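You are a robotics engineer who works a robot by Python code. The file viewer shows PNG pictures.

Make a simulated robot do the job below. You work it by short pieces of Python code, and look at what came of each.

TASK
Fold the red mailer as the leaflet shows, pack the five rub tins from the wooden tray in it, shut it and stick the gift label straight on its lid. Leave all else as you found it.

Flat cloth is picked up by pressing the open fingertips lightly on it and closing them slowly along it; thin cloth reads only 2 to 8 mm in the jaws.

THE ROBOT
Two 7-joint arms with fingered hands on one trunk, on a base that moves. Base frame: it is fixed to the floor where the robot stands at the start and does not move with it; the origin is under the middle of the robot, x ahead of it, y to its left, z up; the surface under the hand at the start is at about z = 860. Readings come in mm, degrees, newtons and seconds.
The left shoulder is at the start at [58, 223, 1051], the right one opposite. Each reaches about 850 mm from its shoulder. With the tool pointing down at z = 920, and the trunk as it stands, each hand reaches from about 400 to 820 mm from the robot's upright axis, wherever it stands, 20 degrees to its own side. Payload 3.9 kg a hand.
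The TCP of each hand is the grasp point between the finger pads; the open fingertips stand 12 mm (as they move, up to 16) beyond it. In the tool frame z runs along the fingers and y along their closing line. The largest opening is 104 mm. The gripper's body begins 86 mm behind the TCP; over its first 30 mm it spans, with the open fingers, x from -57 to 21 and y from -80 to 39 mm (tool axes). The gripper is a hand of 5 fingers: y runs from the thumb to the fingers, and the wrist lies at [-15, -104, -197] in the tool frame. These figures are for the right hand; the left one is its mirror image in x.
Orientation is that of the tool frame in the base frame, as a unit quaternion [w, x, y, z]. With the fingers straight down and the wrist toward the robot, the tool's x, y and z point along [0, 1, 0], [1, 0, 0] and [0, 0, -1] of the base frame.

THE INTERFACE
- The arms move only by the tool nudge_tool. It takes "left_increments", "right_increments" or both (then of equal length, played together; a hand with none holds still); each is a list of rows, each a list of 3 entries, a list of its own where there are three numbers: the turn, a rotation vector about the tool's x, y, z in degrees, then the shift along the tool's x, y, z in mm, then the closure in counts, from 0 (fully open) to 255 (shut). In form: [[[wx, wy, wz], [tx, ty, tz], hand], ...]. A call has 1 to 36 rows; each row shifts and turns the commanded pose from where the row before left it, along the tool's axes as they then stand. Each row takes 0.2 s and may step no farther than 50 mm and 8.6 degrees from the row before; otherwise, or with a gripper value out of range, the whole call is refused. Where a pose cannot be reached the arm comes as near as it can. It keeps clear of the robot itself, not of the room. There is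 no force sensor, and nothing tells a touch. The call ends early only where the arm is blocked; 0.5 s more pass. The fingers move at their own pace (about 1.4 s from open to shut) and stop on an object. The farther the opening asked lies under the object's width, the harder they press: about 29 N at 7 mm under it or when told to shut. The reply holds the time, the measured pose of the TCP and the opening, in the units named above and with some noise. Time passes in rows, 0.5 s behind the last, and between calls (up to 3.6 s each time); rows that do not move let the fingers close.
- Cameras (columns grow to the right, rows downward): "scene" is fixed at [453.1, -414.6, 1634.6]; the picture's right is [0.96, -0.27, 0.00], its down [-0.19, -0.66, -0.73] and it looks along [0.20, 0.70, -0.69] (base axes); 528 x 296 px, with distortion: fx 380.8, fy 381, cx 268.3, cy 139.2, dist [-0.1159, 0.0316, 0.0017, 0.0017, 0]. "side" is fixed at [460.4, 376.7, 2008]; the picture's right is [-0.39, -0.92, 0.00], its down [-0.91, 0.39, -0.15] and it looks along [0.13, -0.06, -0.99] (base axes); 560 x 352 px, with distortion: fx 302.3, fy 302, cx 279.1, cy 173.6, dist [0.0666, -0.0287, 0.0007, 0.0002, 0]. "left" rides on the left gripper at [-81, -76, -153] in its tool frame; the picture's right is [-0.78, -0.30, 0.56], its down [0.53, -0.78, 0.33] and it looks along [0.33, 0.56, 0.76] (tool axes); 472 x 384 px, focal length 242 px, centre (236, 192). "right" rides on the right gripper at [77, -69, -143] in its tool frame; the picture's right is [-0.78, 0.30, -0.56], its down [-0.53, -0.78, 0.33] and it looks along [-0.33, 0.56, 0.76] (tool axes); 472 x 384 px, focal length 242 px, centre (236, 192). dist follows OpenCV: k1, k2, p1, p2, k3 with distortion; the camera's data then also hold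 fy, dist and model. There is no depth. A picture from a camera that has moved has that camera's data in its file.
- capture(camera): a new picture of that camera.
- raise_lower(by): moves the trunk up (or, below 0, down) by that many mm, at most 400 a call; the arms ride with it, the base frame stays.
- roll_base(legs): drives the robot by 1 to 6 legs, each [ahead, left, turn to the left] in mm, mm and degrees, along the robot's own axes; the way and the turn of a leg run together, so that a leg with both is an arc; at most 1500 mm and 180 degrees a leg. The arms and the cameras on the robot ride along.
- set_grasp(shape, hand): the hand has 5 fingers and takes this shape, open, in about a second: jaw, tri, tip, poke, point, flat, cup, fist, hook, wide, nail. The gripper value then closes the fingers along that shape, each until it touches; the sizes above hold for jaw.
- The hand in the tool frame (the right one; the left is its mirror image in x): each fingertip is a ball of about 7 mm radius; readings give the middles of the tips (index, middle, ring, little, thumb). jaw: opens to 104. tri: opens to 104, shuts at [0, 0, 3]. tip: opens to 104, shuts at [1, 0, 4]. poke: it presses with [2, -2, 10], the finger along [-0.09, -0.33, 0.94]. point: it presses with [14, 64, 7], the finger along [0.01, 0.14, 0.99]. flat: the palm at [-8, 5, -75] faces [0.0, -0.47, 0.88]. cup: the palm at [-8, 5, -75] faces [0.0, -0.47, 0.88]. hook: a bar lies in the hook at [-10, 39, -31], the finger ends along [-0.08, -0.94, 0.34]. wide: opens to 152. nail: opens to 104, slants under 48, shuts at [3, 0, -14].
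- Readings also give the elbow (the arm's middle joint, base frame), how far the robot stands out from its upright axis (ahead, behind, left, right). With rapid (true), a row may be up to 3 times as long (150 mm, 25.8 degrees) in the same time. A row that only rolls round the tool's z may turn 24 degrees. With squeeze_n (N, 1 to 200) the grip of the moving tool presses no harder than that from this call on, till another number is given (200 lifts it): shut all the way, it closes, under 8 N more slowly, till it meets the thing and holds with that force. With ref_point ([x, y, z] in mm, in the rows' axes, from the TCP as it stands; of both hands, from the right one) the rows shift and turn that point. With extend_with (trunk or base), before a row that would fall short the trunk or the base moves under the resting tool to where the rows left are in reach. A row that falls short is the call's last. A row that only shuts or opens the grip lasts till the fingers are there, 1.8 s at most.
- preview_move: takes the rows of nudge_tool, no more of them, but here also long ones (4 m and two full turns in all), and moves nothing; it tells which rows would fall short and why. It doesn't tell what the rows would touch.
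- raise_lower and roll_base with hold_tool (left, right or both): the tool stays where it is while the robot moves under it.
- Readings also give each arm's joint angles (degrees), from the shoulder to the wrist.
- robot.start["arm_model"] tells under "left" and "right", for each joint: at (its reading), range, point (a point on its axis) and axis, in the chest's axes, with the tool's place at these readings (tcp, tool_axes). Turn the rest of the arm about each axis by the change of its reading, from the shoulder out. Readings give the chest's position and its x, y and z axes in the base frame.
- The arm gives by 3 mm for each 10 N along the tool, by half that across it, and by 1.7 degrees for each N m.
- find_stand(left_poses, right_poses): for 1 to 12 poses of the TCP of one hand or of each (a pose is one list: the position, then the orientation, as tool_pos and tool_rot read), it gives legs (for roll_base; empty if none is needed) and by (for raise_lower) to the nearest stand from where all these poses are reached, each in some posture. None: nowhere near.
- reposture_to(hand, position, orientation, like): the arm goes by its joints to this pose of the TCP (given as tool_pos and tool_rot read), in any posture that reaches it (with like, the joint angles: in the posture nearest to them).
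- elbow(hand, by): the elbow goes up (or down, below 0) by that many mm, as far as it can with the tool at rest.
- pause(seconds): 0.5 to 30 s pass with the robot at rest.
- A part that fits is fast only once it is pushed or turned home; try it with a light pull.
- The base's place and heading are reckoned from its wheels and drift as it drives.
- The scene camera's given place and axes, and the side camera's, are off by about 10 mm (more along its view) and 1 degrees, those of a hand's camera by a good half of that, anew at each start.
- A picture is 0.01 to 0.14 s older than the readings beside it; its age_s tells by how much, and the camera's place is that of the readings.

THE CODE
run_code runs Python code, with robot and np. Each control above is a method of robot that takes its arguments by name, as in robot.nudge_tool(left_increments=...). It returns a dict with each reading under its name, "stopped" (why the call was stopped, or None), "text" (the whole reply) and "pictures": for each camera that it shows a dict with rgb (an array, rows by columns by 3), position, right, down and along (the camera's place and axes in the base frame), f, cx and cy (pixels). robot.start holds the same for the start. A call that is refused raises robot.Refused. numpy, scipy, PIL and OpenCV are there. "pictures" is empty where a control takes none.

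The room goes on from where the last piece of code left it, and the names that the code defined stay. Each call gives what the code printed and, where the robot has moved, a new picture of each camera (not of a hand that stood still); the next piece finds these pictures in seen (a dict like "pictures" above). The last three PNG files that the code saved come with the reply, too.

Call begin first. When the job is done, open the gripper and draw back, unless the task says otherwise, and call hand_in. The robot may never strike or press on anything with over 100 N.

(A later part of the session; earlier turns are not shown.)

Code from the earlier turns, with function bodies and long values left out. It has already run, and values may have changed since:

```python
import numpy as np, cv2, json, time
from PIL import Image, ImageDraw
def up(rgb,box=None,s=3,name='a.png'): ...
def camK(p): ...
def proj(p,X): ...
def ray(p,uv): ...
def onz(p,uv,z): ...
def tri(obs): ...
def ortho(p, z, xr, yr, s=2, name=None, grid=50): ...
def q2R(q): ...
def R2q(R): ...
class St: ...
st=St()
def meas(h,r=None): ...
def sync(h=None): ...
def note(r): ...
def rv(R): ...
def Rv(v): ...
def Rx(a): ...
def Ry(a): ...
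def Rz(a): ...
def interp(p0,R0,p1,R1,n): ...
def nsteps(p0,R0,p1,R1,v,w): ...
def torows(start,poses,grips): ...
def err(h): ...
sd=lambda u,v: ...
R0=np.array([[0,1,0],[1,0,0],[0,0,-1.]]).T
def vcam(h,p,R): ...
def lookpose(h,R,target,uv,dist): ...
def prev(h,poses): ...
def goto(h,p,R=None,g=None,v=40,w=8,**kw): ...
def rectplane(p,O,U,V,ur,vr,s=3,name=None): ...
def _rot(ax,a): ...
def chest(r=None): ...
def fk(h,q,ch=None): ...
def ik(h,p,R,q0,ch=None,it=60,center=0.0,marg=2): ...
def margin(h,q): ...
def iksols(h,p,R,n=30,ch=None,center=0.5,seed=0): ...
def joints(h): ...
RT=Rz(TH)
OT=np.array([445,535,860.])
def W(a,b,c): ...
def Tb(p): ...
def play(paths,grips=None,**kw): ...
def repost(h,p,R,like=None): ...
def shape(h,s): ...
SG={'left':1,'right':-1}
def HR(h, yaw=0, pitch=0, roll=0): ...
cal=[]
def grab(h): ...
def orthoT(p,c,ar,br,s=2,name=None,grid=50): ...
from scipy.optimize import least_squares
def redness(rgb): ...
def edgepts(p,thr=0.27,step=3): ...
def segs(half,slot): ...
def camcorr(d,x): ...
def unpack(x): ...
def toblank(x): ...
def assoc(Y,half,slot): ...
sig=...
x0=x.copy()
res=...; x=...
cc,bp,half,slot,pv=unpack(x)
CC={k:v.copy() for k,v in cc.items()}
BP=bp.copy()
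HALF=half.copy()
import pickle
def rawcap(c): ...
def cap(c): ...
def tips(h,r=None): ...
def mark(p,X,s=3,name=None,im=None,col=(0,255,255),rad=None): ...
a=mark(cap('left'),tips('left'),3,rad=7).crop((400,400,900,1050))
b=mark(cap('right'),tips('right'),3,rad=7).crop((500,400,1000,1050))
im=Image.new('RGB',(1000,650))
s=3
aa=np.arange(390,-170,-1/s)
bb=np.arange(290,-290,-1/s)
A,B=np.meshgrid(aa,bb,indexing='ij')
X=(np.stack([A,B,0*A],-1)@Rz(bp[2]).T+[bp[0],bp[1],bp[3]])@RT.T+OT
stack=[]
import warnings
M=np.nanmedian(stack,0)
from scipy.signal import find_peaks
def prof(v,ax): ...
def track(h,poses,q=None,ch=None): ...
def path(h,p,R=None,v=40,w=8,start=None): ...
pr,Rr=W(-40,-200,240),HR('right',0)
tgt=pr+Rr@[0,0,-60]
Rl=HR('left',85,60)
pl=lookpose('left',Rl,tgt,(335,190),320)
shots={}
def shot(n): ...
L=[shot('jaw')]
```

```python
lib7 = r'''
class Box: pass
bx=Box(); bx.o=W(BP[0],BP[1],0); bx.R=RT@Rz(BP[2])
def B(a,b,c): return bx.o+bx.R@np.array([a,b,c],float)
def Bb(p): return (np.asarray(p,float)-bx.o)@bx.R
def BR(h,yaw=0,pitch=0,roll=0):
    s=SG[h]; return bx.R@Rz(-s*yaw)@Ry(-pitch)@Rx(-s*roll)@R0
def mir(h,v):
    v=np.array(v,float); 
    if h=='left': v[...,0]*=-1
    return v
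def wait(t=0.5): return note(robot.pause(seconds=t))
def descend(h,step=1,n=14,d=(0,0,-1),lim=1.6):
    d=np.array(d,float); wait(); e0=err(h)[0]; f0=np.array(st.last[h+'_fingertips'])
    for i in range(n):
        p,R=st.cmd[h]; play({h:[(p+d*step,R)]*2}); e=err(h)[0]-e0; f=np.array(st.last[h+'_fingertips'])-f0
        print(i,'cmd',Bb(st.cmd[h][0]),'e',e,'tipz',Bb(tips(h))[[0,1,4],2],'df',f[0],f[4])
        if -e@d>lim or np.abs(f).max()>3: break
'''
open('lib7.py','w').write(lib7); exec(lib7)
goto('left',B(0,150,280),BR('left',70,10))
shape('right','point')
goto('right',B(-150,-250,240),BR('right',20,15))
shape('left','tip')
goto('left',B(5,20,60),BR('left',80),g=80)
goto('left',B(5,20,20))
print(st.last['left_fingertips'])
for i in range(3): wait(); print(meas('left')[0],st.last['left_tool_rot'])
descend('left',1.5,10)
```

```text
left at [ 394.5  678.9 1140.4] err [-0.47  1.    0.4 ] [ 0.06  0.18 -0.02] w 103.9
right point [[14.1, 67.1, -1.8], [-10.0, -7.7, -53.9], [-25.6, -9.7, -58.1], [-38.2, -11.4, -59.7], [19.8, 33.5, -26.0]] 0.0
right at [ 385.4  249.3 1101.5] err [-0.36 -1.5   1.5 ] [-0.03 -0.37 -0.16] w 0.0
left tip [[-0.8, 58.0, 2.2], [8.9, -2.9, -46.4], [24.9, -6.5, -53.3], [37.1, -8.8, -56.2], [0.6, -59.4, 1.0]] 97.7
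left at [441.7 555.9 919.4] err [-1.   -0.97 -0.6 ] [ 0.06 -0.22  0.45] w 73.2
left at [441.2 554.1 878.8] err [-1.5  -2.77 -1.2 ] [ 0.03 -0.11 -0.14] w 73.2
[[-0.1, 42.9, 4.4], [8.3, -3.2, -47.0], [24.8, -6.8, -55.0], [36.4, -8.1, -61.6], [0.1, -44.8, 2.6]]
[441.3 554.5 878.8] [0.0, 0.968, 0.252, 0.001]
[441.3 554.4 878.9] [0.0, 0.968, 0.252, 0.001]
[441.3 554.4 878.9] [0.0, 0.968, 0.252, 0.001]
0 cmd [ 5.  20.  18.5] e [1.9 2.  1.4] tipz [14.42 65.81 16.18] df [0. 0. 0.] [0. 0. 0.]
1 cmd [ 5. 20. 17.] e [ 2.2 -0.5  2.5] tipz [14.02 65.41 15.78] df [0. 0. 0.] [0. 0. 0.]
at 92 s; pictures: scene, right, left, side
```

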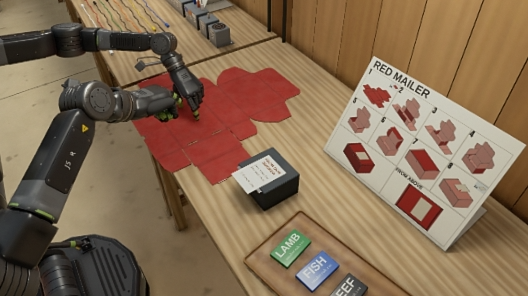

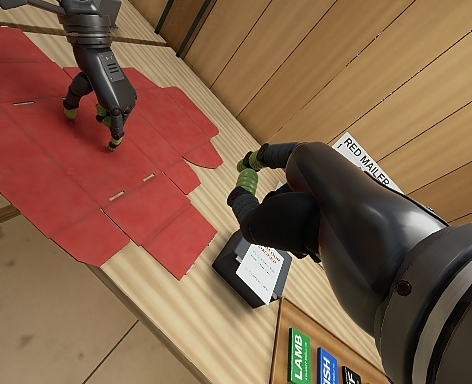

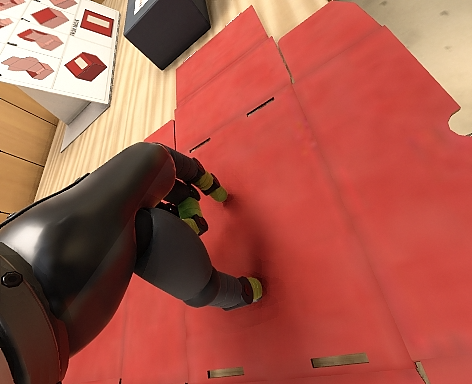

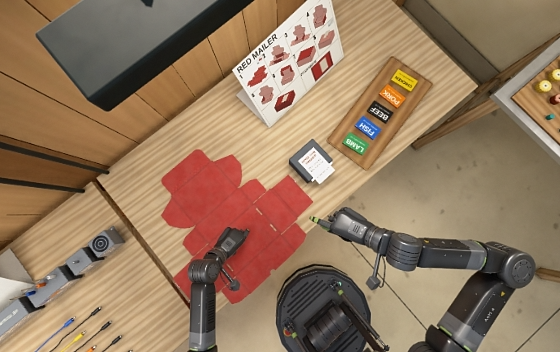

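```python
def descend(h,step=1,n=14,d=(0,0,-1),lim=3.0):
    d=np.array(d,float); f0=np.array(st.last[h+'_fingertips'])
    for i in range(n):
        p,R=st.cmd[h]; play({h:[(p+d*step,R)]*2}); e=err(h)[0]; f=np.array(st.last[h+'_fingertips'])-f0
        print(i,'cmd',Bb(st.cmd[h][0]),'e',e,'tipz',Bb(tips(h))[[0,4],2],'df',f[0],f[4],'w',st.last[h+'_gripper_width'])
        if -e@d>lim or np.abs(f).max()>4: break
descend('left',1.5,8)
```

```text
0 cmd [ 5.  20.  15.5] e [-0.5  -1.67 -0.5 ] tipz [10.62 12.38] df [0. 0. 0.] [0. 0. 0.] w 73.2
1 cmd [ 5. 20. 14.] e [ 1.3  -0.27  1.6 ] tipz [11.22 12.98] df [0. 0. 0.] [0. 0. 0.] w 73.2
2 cmd [ 5.  20.  12.5] e [ 1.2  -0.67  2.9 ] tipz [11.6  12.69] df [-0.5 -1.  -0.5] [0. 0. 0.] w 72.7
3 cmd [ 5. 20. 11.] e [ 1.2  -0.67  4.4 ] tipz [11.62 12.67] df [-0.5 -1.  -0.5] [0. 0. 0.] w 72.3
at 95 s; pictures: scene, left, side
```

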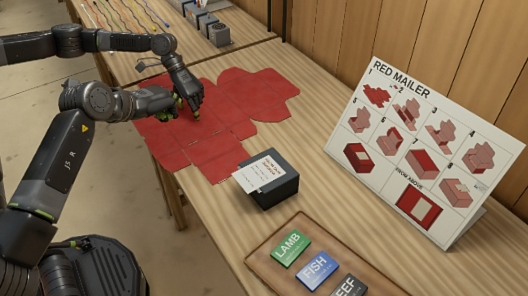

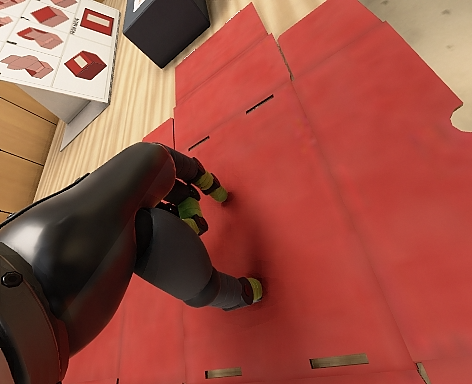

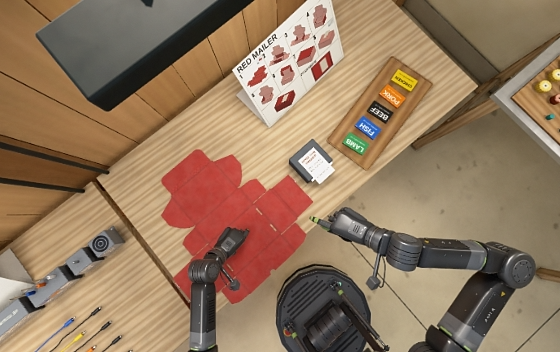

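```python
x0[27]=2.8; sig[27]=0.3
for gate in [4,3]:
    cc,bp,half,slot,pv=unpack(x); Y,sc=toblank(x); idx,dist=assoc(Y,half,slot); ok=dist<gate*np.maximum(1,sc/2)
    sol=least_squares(res,x,loss='soft_l1',max_nfev=8,x_scale=sig); x=sol.x
    print(gate,ok.sum(),np.median(dist),sol.cost)
cc,bp,half,slot,pv=unpack(x); print(cc,bp,half[[0,8,27]],slot)
CC={k:v.copy() for k,v in cc.items()}; BP=bp.copy(); HALF=half.copy(); pickle.dump((CC,BP,HALF),open('cal.pkl','wb'))
bx.o=W(BP[0],BP[1],2.0); bx.R=RT@Rz(BP[2])   # c=0 is the board's mid plane
orthoT(camcorr(cal[0],CC['right']+pv[0]),1,(-200,200),(-420,100),2,'a.png',25)
TIP={'point':np.array([14.2,67.3,-1.8]),'poke':np.array([1,6.1,5.2])}
def tp(h,tip,R,sh='point'): return (np.asarray(tip)-R@mir(h,TIP[sh]),R)
def chain(h,wps,v=25,w=7,start=None):
    out=[]; cur=start or st.cmd[h]
    for p,R in wps: out+=path(h,p,R,v,w,cur); cur=(p,R)
    return out
def fw(phi,r,b,off=8):
    f=np.radians(phi); return B(-75-r*np.cos(f)-off*np.sin(f),b,r*np.sin(f)-off*np.cos(f))
for yaw,pit in [(20,30),(40,30),(40,20)]:
    R=BR('right',yaw,pit)
    wps=[tp('right',t,R) for t in [B(-195,-60,50),B(-190,-50,-24),B(-145,-50,-24)]]+[tp('right',fw(f,66,-50),R) for f in range(10,131,10)]
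    print(yaw,pit,track('right',chain('right',wps)), prev('right',wps)[:200])
```

```text
4 4223 0.39770868385490876 112.52067427854568
3 4211 0.4052947816439279 107.06381988504552
{'left': array([ 4.09, -1.09,  3.2 ,  0.56,  0.36, -0.07]), 'right': array([  0.25,   0.79, -18.09,   0.03,   0.09,   0.62]), 'scene': array([-3.53, -8.15, 10.38, -0.27, -0.63, -0.14]), 'side': array([-9.52, -0.41, 15.5 , -0.3 , -0.27, -0.55])} [-0.07  1.29  1.73  2.7 ] [[-155.78   12.03]
 [ -69.03  277.78]
 [ 374.88   77.38]] [ 39.51  14.96 103.87   2.24]
20 30 (np.float64(27.809953499332817), 2.0, array([ 32.07,  41.65, -47.95, 119.72,   7.07, -50.15,  46.46])) right hand would fall short: row 1, 2 (row 1: joint 4 at its end (1 is at the shoulder); short by 156.0 mm and 9.0 degrees; another posture of the arm reaches the last pose; with extend_with the robot
40 30 (np.float64(0.008155703392807252), 4.1670026030842, array([ 52.55,  54.57, -68.07, 108.76,  40.94, -20.94,  26.14])) every row is in reach
right fingertips at the last pose, as now bent (base frame): [[423.0, 473.0, 914.0], [398.0, 383.0, 929.0], [409.0, 371.0, 932.0], [418.0, 363.0, 935.0], [399.0, 439.0, 921.0]]
40 20 (np.float64(0.00836531665011463), 3.8220988301944487, array([ 51.67,  50.78, -58.54, 109.32,  54.32, -39.65,  13.58])) every row is in reach
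right fingertips at the last pose, as now bent (base frame): [[423.0, 472.0, 914.0], [400.0, 386.0, 945.0], [410.0, 375.0, 948.0], [420.0, 367.0, 952.0], [400.0, 440.0, 928.0]]
at 95 s; pictures: scene, side, a.png
```

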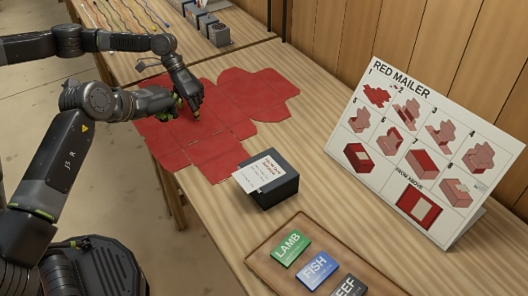

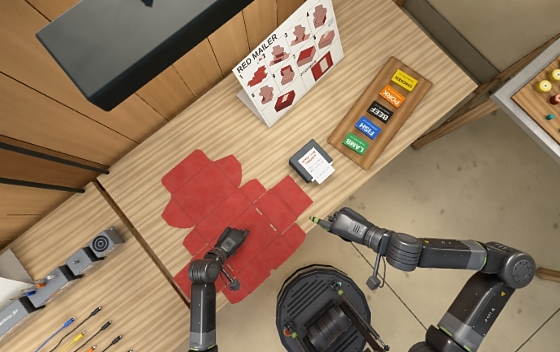

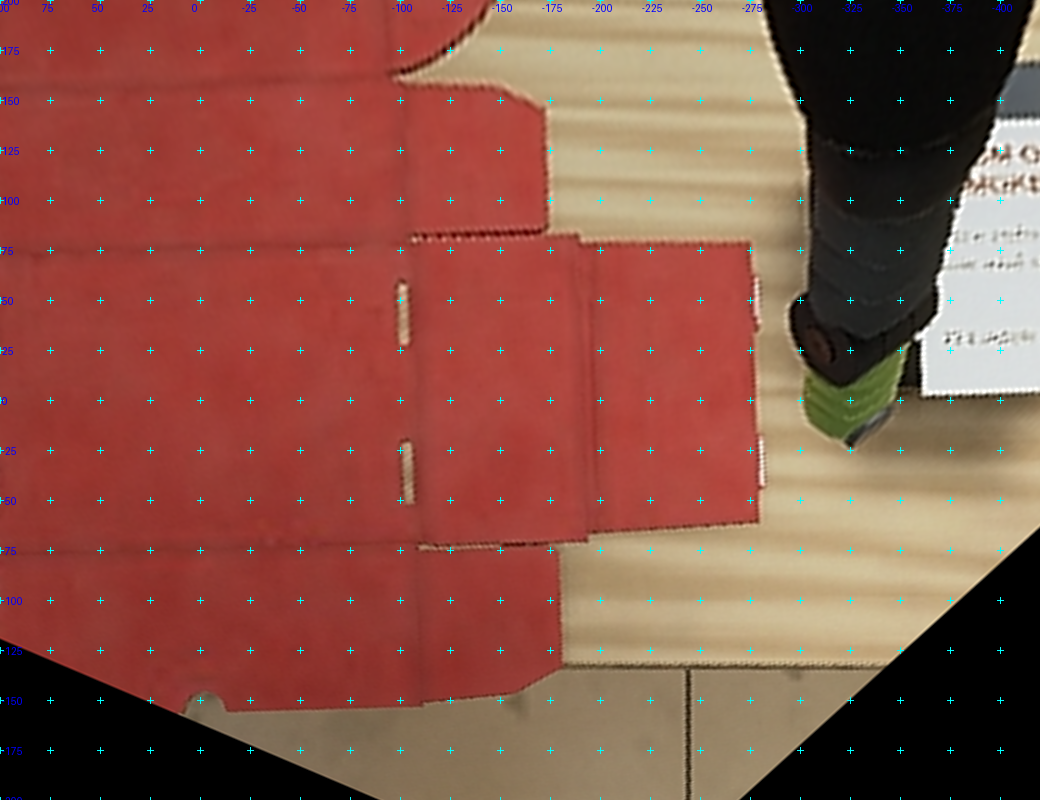

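```python
for yaw,pit in [(45,35),(50,40),(55,45)]:
    R=BR('right',yaw,pit)
    wps=[tp('right',t,R) for t in [B(-185,-60,50),B(-180,-50,-26),B(-147,-50,-26)]]+[tp('right',fw(f,66,-50),R) for f in range(10,131,10)]
    print(yaw,pit,track('right',chain('right',wps))[:2], prev('right',wps)[:150])
    print((np.array(st.last['right_fingertips'])-TIP['point'])@R.T@bx.R)
R=BR('right',50,40)
play({'right':chain('right',[tp('right',t,R) for t in [B(-185,-60,50),B(-180,-50,-24),B(-160,-50,-24)]],v=35)})
print(Bb(tips('right')),err('right'))
```

```text
45 35 (np.float64(0.006241468774544112), 7.818760314417403) every row is in reach
right fingertips at the last pose, as now bent (base frame): [[424.0, 473.0, 913.0], [406.0, 380.0, 920.0], [417.0, 369.0, 923.0
[[  -1.19   -2.33   -3.94]
 [ -48.61  -82.41    2.76]
 [ -41.28  -98.56    5.23]
 [ -35.22 -106.92    9.46]
 [ -33.47  -28.66   -0.37]]
50 40 (np.float64(0.005289330242054728), 9.96478266900695) every row is in reach
right fingertips at the last pose, as now bent (base frame): [[424.0, 473.0, 913.0], [415.0, 380.0, 913.0], [427.0, 369.0, 914.0
[[  -0.76   -2.15   -4.14]
 [ -41.17  -86.24   -5.32]
 [ -32.59 -101.84   -3.41]
 [ -26.05 -109.92    0.67]
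 [ -30.72  -31.32   -4.19]]
55 45 (np.float64(0.004569247654209955), 11.75492739043915) every row is in reach
right fingertips at the last pose, as now bent (base frame): [[425.0, 473.0, 913.0], [423.0, 380.0, 904.0], [436.0, 370.0, 906.0
[[  -0.36   -1.91   -4.31]
 [ -33.03  -88.83  -13.36]
 [ -23.2  -103.74  -12.02]
 [ -16.18 -111.5    -8.13]
 [ -27.57  -33.44   -7.99]]
[[-160.82  -54.37  -29.07]
 [-201.5  -138.33  -30.33]
 [-192.98 -153.95  -28.33]
 [-186.5  -162.04  -24.19]
 [-190.87  -83.44  -29.25]] (array([ 0.78, -2.1 , -0.96]), array([ 0.01, -0.38, -0.19]))
at 99 s; pictures: scene, right, left, side
```

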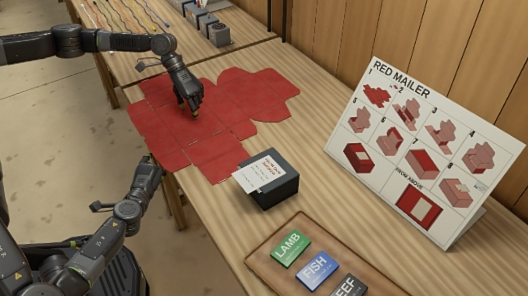

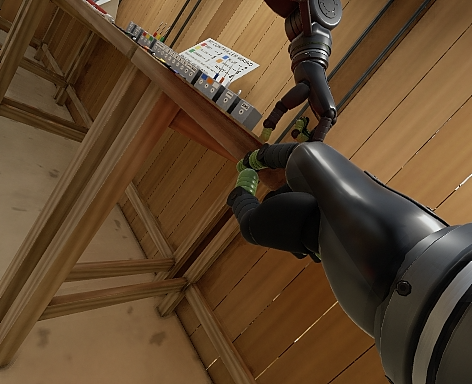

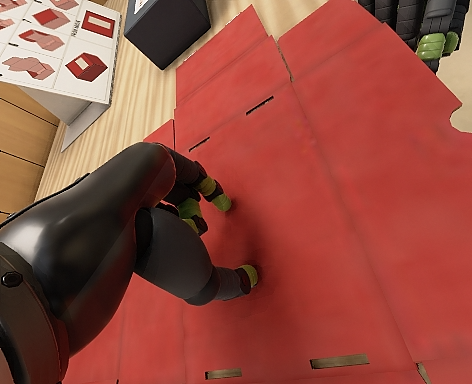

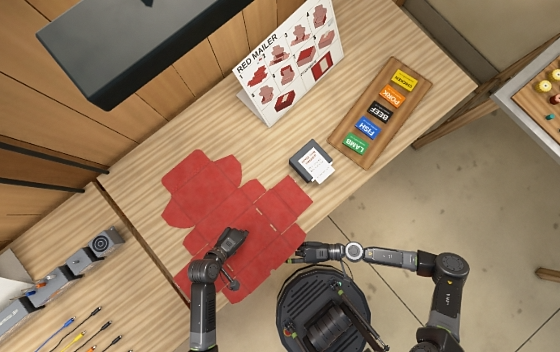

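```python
print(st.last['left_fingertips'],err('left'),st.last['right_fingertips'])
TIP['point']=np.array(st.last['right_fingertips'][0])
wps=[tp('right',t,R) for t in [B(-147,-50,-24),B(-146,-50,-8)]]+[tp('right',fw(f,68,-50),R) for f in range(10,51,10)]
play({'right':chain('right',wps,v=6)})
print(Bb(tips('right'))[0],err('right'),st.last['left_fingertips'],err('left'))
```

```text
[[-1.5, 28.9, 4.0], [8.9, -3.3, -50.9], [24.9, -6.9, -57.6], [36.4, -8.6, -65.0], [-1.7, -23.6, 2.0]] (array([ 2.3 , -3.67,  3.8 ]), array([-0.39, -0.34, -0.25])) [[13.4, 63.0, 0.0], [-9.7, -7.0, -57.2], [-26.3, -10.7, -62.8], [-36.5, -9.6, -67.2], [17.6, 31.1, -26.7]]
[-127.07  -51.72   43.63] (array([-1.  , -1.92, -2.25]), array([-0.02, -0.53, -0.12])) [[1.2, 42.7, 4.5], [8.7, -4.1, -46.9], [24.7, -6.8, -54.4], [35.8, -8.2, -62.2], [1.2, -43.0, 3.9]] (array([ 1.8 , -1.07,  4.9 ]), array([ 0.03, -0.11, -0.25]))
at 103 s; pictures: scene, right, left, side
```

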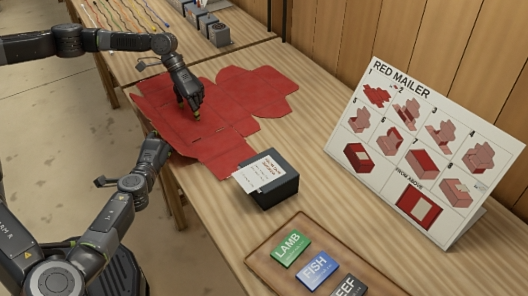

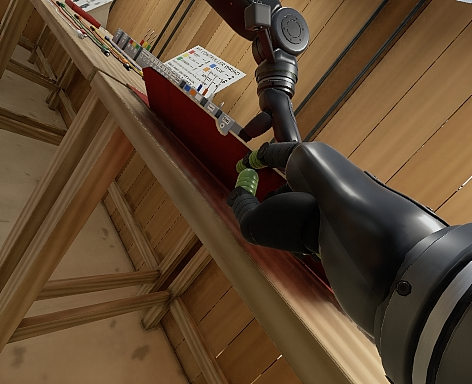

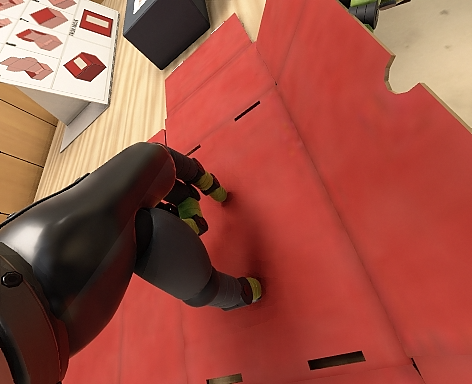

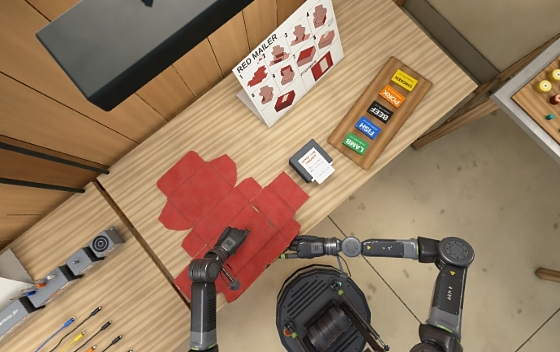

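```python
lib8 = r'''
from scipy.optimize import least_squares
from scipy import ndimage as ndi
def _m(P): return [(a,-b) for a,b in P][::-1]
PAN={}
def addp(n,par,poly,hp,ax): PAN[n]=dict(par=par,poly=np.array([(a,b,0) for a,b in poly],float),hp=np.array([hp[0],hp[1],0.]),ax=np.array([ax[0],ax[1],0.]))
addp('base',None,[(-75,-110),(75,-110),(75,110),(-75,110)],(0,0),(1,0))
addp('F','base',[(-75,-107),(-75,107),(-155.8,107),(-155.8,11),(-148,8),(-145,0),(-148,-8),(-155.8,-11),(-155.8,-107)],(-75,0),(0,1))
addp('K','base',[(75,-107),(156,-107),(156,107),(75,107)],(75,0),(0,-1))
addp('L','K',[(156,-99.7),(301,-99.7),(301,99.7),(156,99.7)],(156,0),(0,-1))
addp('T','L',[(301,-94),(354,-94),(368,-88),(375,-75),(375,75),(368,88),(354,94),(301,94)],(301,0),(0,-1))
for s,n in [(1,'l'),(-1,'r')]:
    f=(lambda P:P) if s>0 else _m
    addp('Fe'+n,'F',f([(-78.5,107),(-78.5,177),(-139,177),(-150.5,152),(-154,107)]),(0,107*s),(s,0))
    addp('Ke'+n,'K',f([(78.5,107),(154,107),(150.5,152),(139,177),(78.5,177)]),(0,107*s),(s,0))
    addp('S'+n,'base',f([(-75,110),(75,110),(75,192),(-75,192)]),(0,110*s),(s,0))
    addp('R'+n,'S'+n,f([(-72,192),(72,192),(72,198),(-72,198)]),(0,192*s),(s,0))
    addp('I'+n,'R'+n,f([(-72,198),(72,198),(69,277.5),(-69,277.5)]),(0,198*s),(s,0))
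    addp('W'+n,'L',f([(157,99.7),(294,99.7),(268.5,170.5),(218.6,170.5),(195,154.7),(176,138.5),(162,119)]),(0,99.7*s),(s,0))
HN=[n for n in PAN if n!='base']
mdl={k:0.0 for k in ['a','b','c','yaw','pit','rol']+HN}
def frames(m):
    # box pose is relative to table frame T (c = 2 when it lies flat)
    T={}
    for n,p in PAN.items():
        if p['par'] is None:
            R=RT@Rz(m['yaw'])@Ry(m['pit'])@Rx(m['rol']); t=W(m['a'],m['b'],2+m['c'])
        else:
            Rp,tp_=T[p['par']]; Q=_rot(p['ax'],np.radians(m[n])); R=Rp@Q; t=tp_+Rp@(p['hp']-Q@p['hp'])
        T[n]=(R,t)
    return T
def PP(n,a,b,off=0,m=None):
    R,t=frames(m or mdl)[n]; return R@np.array([a,b,off],float)+t
def setbox(m=None):
    m=m or mdl; bx.o=W(m['a'],m['b'],2); bx.R=RT@Rz(m['yaw'])
ED=[]  # (panel, p, q, kind)
for n,p in PAN.items():
    P_=p['poly']
    for i in range(len(P_)):
        u,v=P_[i],P_[(i+1)%len(P_)]; kind='free'
        if p['par'] and abs(np.cross(u-p['hp'],p['ax'])[2])<.1 and abs(np.cross(v-p['hp'],p['ax'])[2])<.1: kind='hinge'
        for k,c_ in PAN.items():
            if c_['par']==n and abs(np.cross(u-c_['hp'],c_['ax'])[2])<.1 and abs(np.cross(v-c_['hp'],c_['ax'])[2])<.1: kind=None
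        if kind: ED.append((n,u,v,kind))
for sa in (1,-1):
    for sb in (1,-1):
        q_=np.array([[24.5,101.6,0],[54.5,101.6,0],[54.5,106,0],[24.5,106,0]])*[sa,sb,1]
        for i in range(4): ED.append(('base',q_[i],q_[(i+1)%4],'slot'))
SP=[]
for n,u,v,kind in ED:
    Ln=np.linalg.norm(v-u); k=max(1,int(Ln/5))
    for j in range(k): SP.append((n,u+(v-u)*(j+.5)/k,(v-u)/Ln,kind))
SPn=np.array([s[0] for s in SP]); SPx=np.array([s[1] for s in SP]); SPd=np.array([s[2] for s in SP]); SPk=np.array([s[3] for s in SP])
SPi={n:np.where(SPn==n)[0] for n in PAN}
def samples(m):
    T=frames(m); X=np.zeros_like(SPx);D=X.copy()
    for n,(R,t) in T.items(): i=SPi[n]; X[i]=SPx[i]@R.T+t; D[i]=SPd[i]@R.T
    return X,D,T
def inpoly(P,q):
    ins=np.zeros(len(q),bool)
    for i in range(len(P)):
        a,b=P[i],P[(i+1)%len(P)]
        if a[1]==b[1]: continue
        ins^=((a[1]>q[:,1])!=(b[1]>q[:,1]))&(q[:,0]<(b[0]-a[0])*(q[:,1]-a[1])/(b[1]-a[1])+a[0])
    return ins
def visible(c,X,T):
    vis=np.ones(len(X),bool); Ld=np.linalg.norm(X-c,axis=1)
    for n,(R,t) in T.items():
        cl=(c-t)@R; Xl=(X-t)@R; den=cl[2]-Xl[:,2]; s=cl[2]/np.where(abs(den)<1e-9,1e-9,den)
        hit=(s>0)&((1-s)*Ld>2.5); q=cl+(Xl-cl)*s[:,None]
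        vis&=~(hit&inpoly(PAN[n]['poly'],q))
    return vis
def overlay(p,m=None,s=3,box=None,name=None):
    m=m or mdl; X,D,T=samples(m); vis=visible(p['position'],X,T)
    rgb=np.asarray(p['rgb']).astype(np.uint8)
    im=Image.fromarray(rgb).resize((int(rgb.shape[1]*s),int(rgb.shape[0]*s)),Image.LANCZOS); dr=ImageDraw.Draw(im)
    U=(proj(p,X-D*1.2)+.5)*s;V=(proj(p,X+D*1.2)+.5)*s
    for u,v,ok,k in zip(U,V,vis,SPk):
        if ok and np.isfinite(u).all() and np.isfinite(v).all() and abs(u).max()<5000 and abs(v).max()<5000: dr.line([*u,*v],fill=(0,255,255) if k!='hinge' else (255,255,0))
    if box is not None: im=im.crop([int(b*s) for b in box])
    if name: im.save(name)
    return im
def redness(rgb):
    f=np.asarray(rgb).astype(float)+4; return (f[...,0]-f[...,1])/(f[...,0]+f[...,1])
def feats(p):
    f=np.asarray(p['rgb']).astype(np.float32); r=redness(f).astype(np.float32)
    lum=np.log(f[...,0]+12)
    robotm=((f[...,0]<f[...,1]*1.12+3)&(f.max(2)<150))|(f[...,1]>f[...,0]*1.05)
    robotm=ndi.binary_dilation(ndi.binary_opening(robotm,iterations=1),iterations=3)
    return cv2.GaussianBlur(r,(0,0),.7),cv2.GaussianBlur(lum,(0,0),.7),robotm
def fit(pics,free,m=None,rad=(14,9,6,4,3,2.5),sg=None,verbose=True):
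    m=dict(m or mdl); F=[feats(p) for p in pics]; x0=np.array([m[k] for k in free]); x=x0.copy()
    sgv=np.array([(sg or {}).get(k,15.) for k in free])
    for rd in rad:
        m.update(zip(free,x)); X,D,T=samples(m); obs=[]
        use=np.array([k!='hinge' or abs(m[n])>25 for n,k in zip(SPn,SPk)])
        for p,(r,lum,rm) in zip(pics,F):
            uv=proj(p,X); t=proj(p,X+D)-uv; sc=np.linalg.norm(t,axis=1); H,Wd=r.shape
            ok=use&visible(p['position'],X,T)&np.isfinite(uv).all(1)&(uv[:,0]>3)&(uv[:,0]<Wd-4)&(uv[:,1]>3)&(uv[:,1]<H-4)&(sc>.05)
            i=np.where(ok)[0]; nrm=np.c_[-t[i,1],t[i,0]]/sc[i,None]
            if len(i)==0: obs.append((i,uv[i],nrm,np.zeros(0))); continue
            rr=rd*(0.5 if p['h'] in('scene','side') and rd>4 else 1)
            ss=np.arange(-rr,rr+.01,.25); G=(uv[i,None]+nrm[:,None]*ss[None,:,None]).astype(np.float32)
            def sm(img,o): 
                Gq=(G+nrm[:,None]*o).astype(np.float32); return cv2.remap(img.astype(np.float32),Gq[...,0],Gq[...,1],cv2.INTER_LINEAR,borderMode=cv2.BORDER_REPLICATE)
            r1,r2=sm(r,-1),sm(r,1); g=np.abs(r1-r2)*2.5+np.abs(sm(lum,-1)-sm(lum,1))*.7
            g=g*(np.maximum(sm(r,-1.5),sm(r,1.5))>.28)*(sm(rm,0)<.5)
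            j=(g*np.exp(-.5*(ss/rr)**2)).argmax(1); gm=g[np.arange(len(i)),j]
            k=(gm>.06)&(sm(rm,0)[:,len(ss)//2]<.5)&(j>0)&(j<len(ss)-1)
            obs.append((i[k],G[np.arange(len(i)),j][k],nrm[k],np.minimum(gm[k]/.25,1)))
        def res(x):
            m.update(zip(free,x)); X=samples(m)[0]
            return np.nan_to_num(np.concatenate([((proj(p,X[i])-g)*nr).sum(1)*w for p,(i,g,nr,w) in zip(pics,obs)]+[(x-x0)/sgv]))
        sol=least_squares(res,x,loss='cauchy',f_scale=max(.7,rd/4),max_nfev=8,diff_step=None); x=sol.x
    m.update(zip(free,map(float,x)))
    if verbose: print('fit',{k:round(m[k],1) for k in free},'n',[len(o[0]) for o in obs],'med',round(float(np.median(np.abs(sol.fun))),2))
    return m
def snap(): return {k:cap(k) for k in ['left','right','scene','side']}
def show(pc,m=None,name='a.png'):
    m=m or mdl; cen=W(m['a']+30,m['b'],60); ims=[]
    for k in ['left','right']: ims.append(overlay(pc[k],m,2))
    for k in ['scene','side']:
        u,v=proj(pc[k],cen); ims.append(overlay(pc[k],m,4,(u-118,v-96,u+118,v+96)))
    im=Image.new('RGB',(1888,1536))
    for j,i in enumerate(ims): im.paste(i,(944*(j%2),768*(j//2)))
    im.save(name)
def ms(m=None): return {k:round(v,1) for k,v in (m or mdl).items() if abs(v)>.05}
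'''
open('lib8.py','w').write(lib8); exec(lib8)
mdl.update(a=BP[0],b=BP[1],yaw=BP[2],F=45,pit=3,c=4,K=3)
pc=snap()
m=fit(list(pc.values()),['a','b','c','yaw','pit','rol','F','K','Sl','Sr'])
show(pc,m)
```

```text
fit {'a': 4.3, 'b': 1.7, 'c': 0.8, 'yaw': 4.8, 'pit': 2.1, 'rol': -0.8, 'F': 43.6, 'K': 3.8, 'Sl': 6.1, 'Sr': -1.3} n [208, 86, 493, 536] med 0.49
at 103 s; pictures: a.png
```

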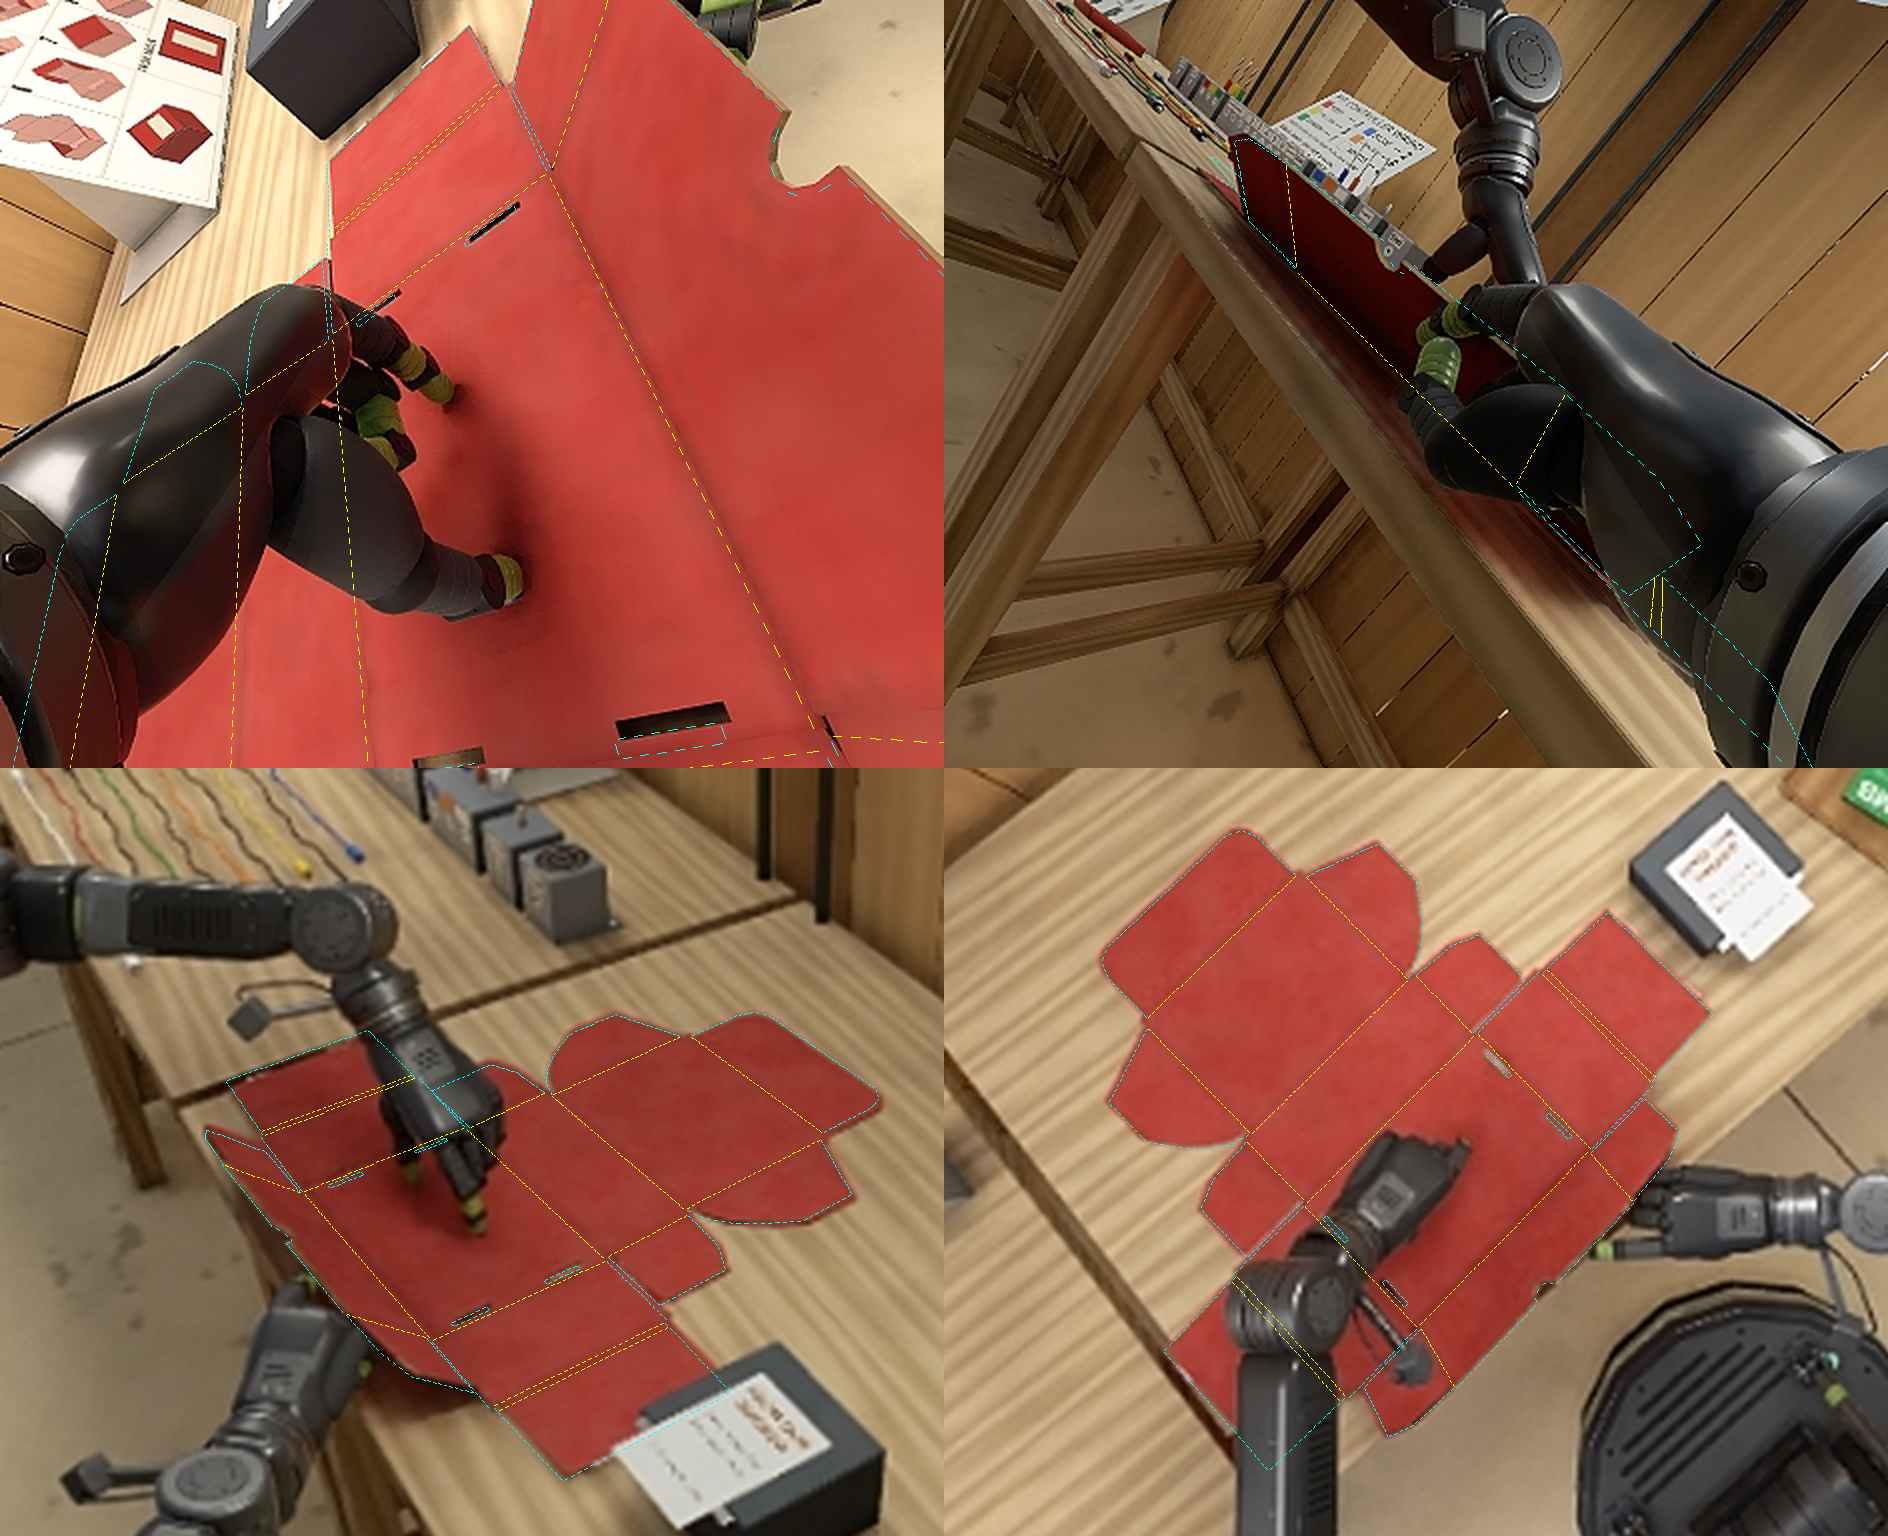

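```python
mdl.update(m); setbox()
wps=[tp('right',fw(f,66,-30),R) for f in range(60,116,5)]
play({'right':chain('right',wps,v=8)})
print(Bb(tips('right'))[0],err('right'),st.last['left_fingertips'],err('left'))
pc=snap(); m=dict(mdl,F=112); m=fit(list(pc.values()),['a','b','c','yaw','pit','rol','F','K','Sl','Sr'],m); show(pc,m)
```

```text
[-54.16 -30.04  66.55] (array([ 1.28, -0.89,  1.3 ]), array([ 0.2 , -0.54,  0.14])) [[0.2, 41.4, 4.1], [8.7, -4.1, -46.9], [24.7, -6.8, -54.4], [35.8, -8.2, -62.2], [-1.7, -44.1, 2.7]] (array([ 0.5 , -0.77,  2.6 ]), array([-0.3 , -0.2 , -0.25]))
fit {'a': 16.2, 'b': 3.5, 'c': -1.7, 'yaw': 7.4, 'pit': 0.5, 'rol': 0.3, 'F': 101.5, 'K': 1.4, 'Sl': 0.8, 'Sr': 0.6} n [92, 158, 462, 530] med 0.29
at 106 s; pictures: scene, right, left, side, a.png
```

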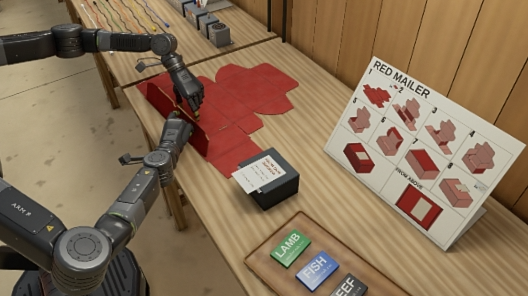

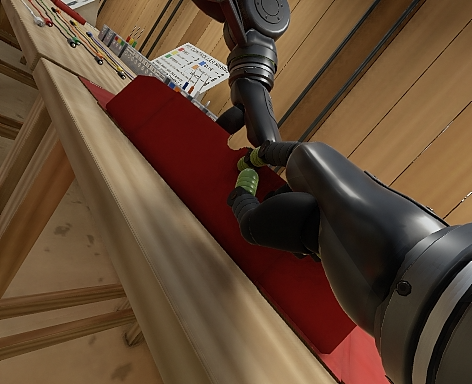

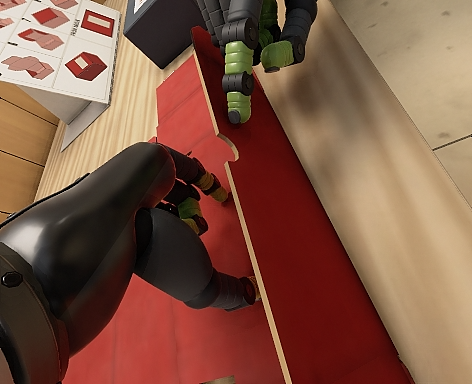

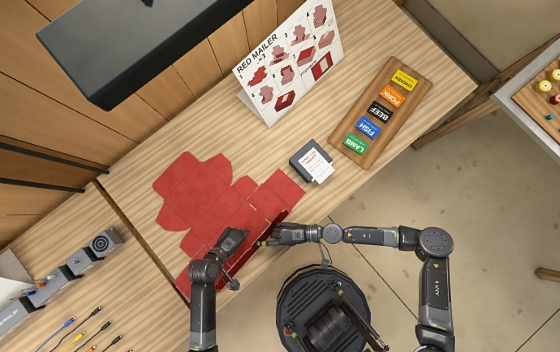

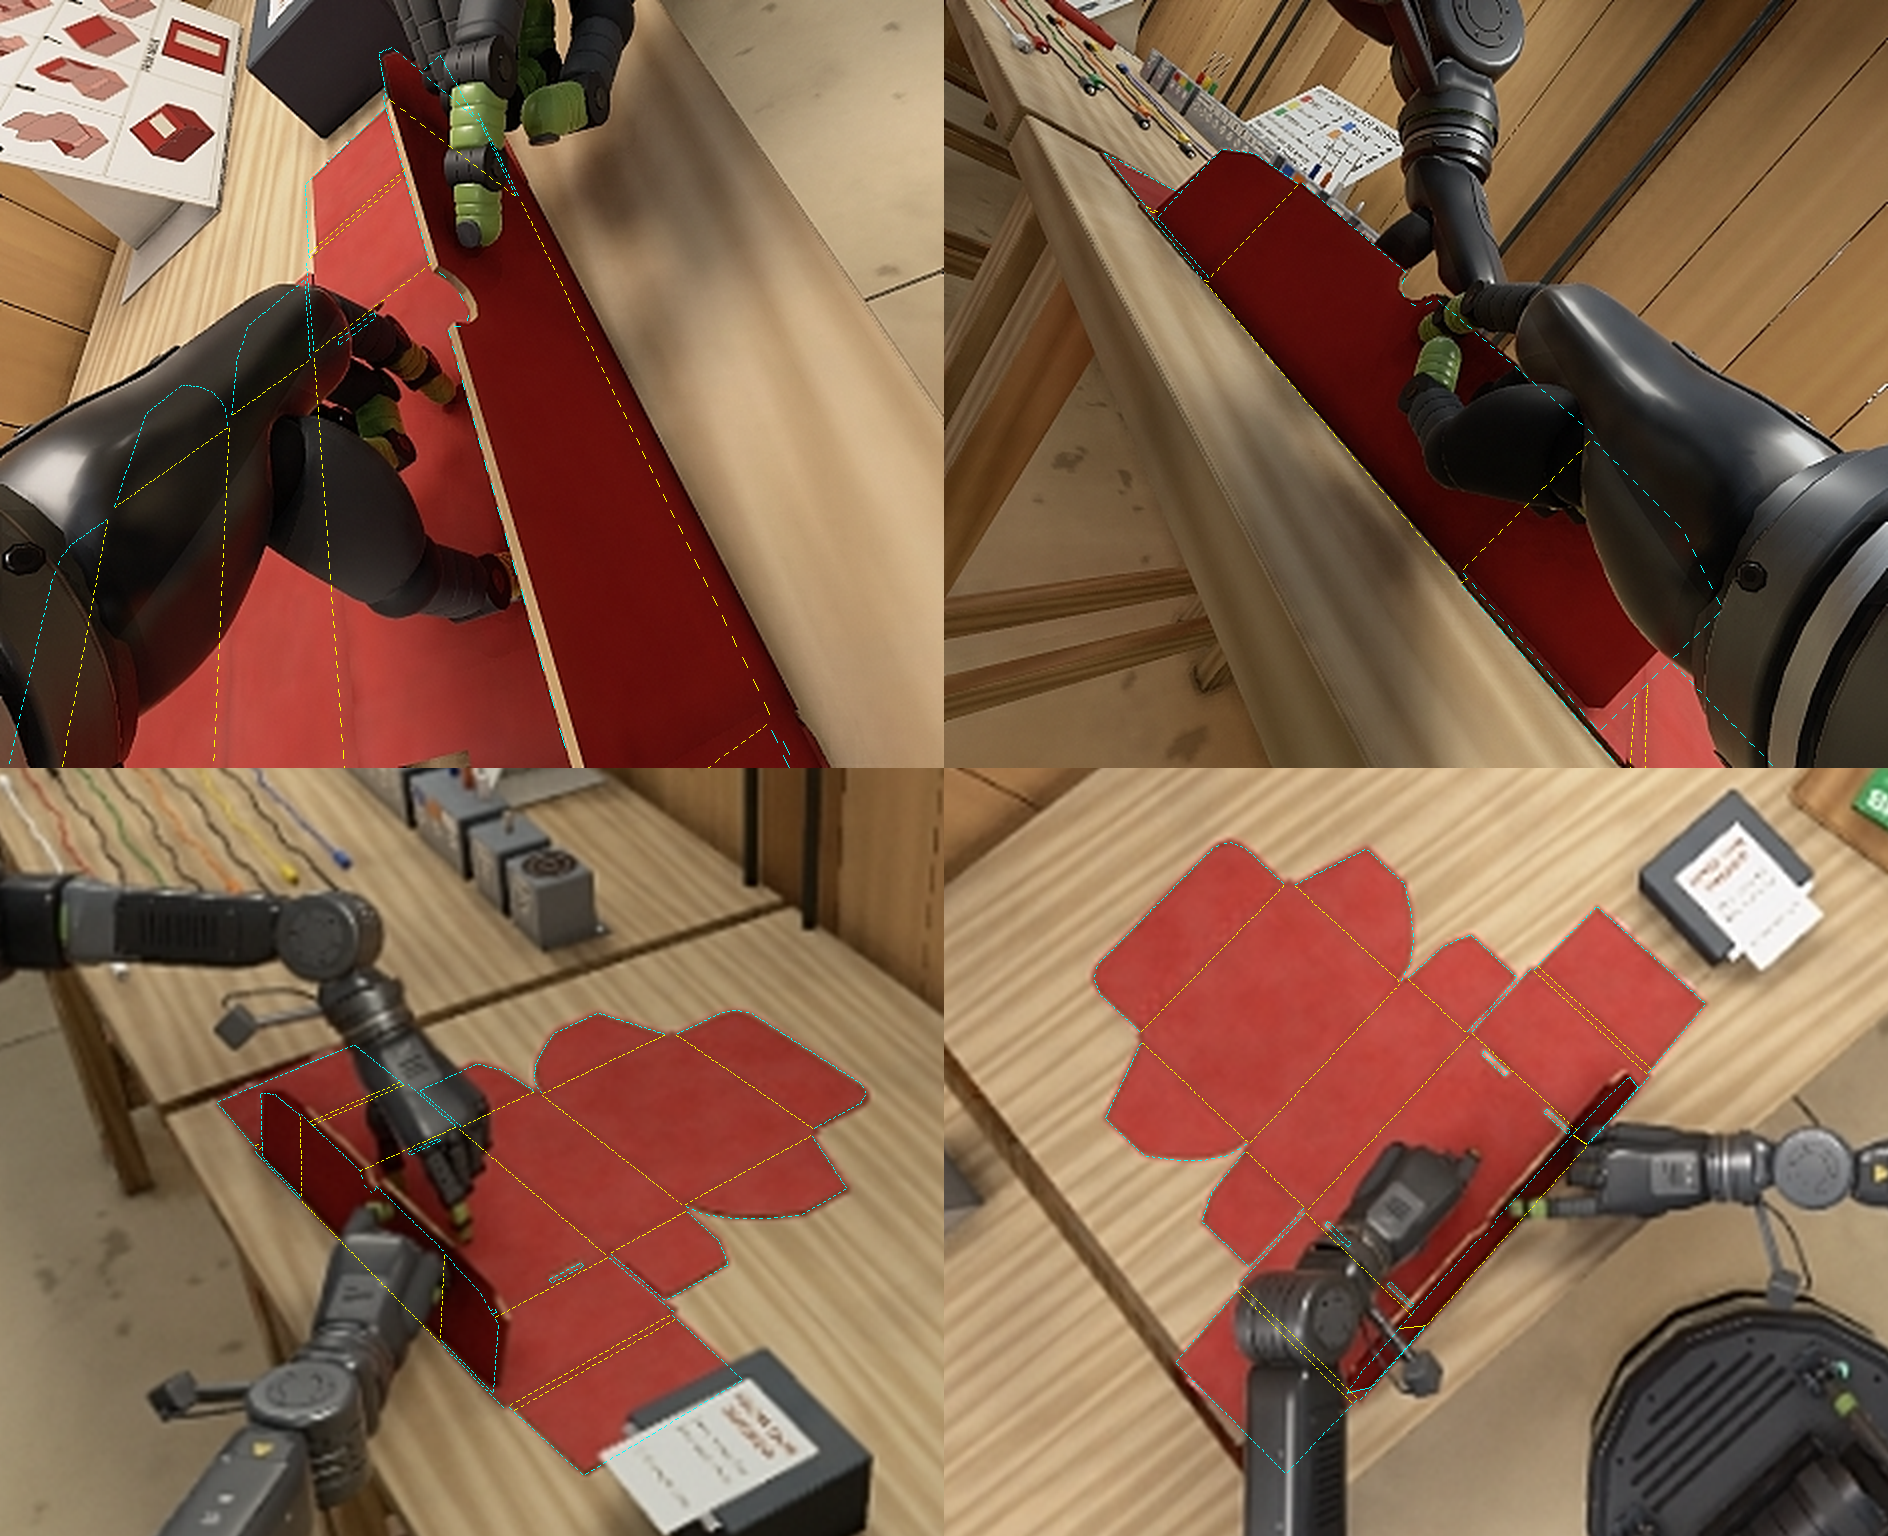

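```python
mdl.update(m); setbox()
play({'right':chain('right',[tp('right',B(-125,-30,62),R),tp('right',B(-170,-50,62),R)],v=12)})
wait(2)
print(st.last['left_fingertips'],err('left'))
pc=snap(); 
for F0 in (40,55,70,85):
    m=fit(list(pc.values()),['a','b','c','yaw','F'],dict(mdl,F=F0))
up(pc['left']['rgb'],None,2,'a.png')
```

```text
[[-0.4, 42.6, 4.0], [8.7, -4.1, -46.9], [24.7, -6.8, -54.4], [35.8, -8.2, -62.2], [0.1, -44.2, 2.0]] (array([ 1.2 , -1.77,  3.1 ]), array([-0., -0.,  0.]))
fit {'a': 16.4, 'b': 2.9, 'c': -2.6, 'yaw': 7.3, 'F': 68.5} n [166, 128, 497, 565] med 0.43
fit {'a': 15.8, 'b': 2.6, 'c': -1.5, 'yaw': 7.4, 'F': 65.6} n [205, 133, 516, 564] med 0.44
fit {'a': 15.8, 'b': 2.6, 'c': -1.5, 'yaw': 7.4, 'F': 65.7} n [204, 133, 515, 564] med 0.42
fit {'a': 16.2, 'b': 2.8, 'c': -2.5, 'yaw': 7.3, 'F': 68.9} n [171, 130, 498, 567] med 0.44
at 111 s; pictures: scene, right, side, a.png
```

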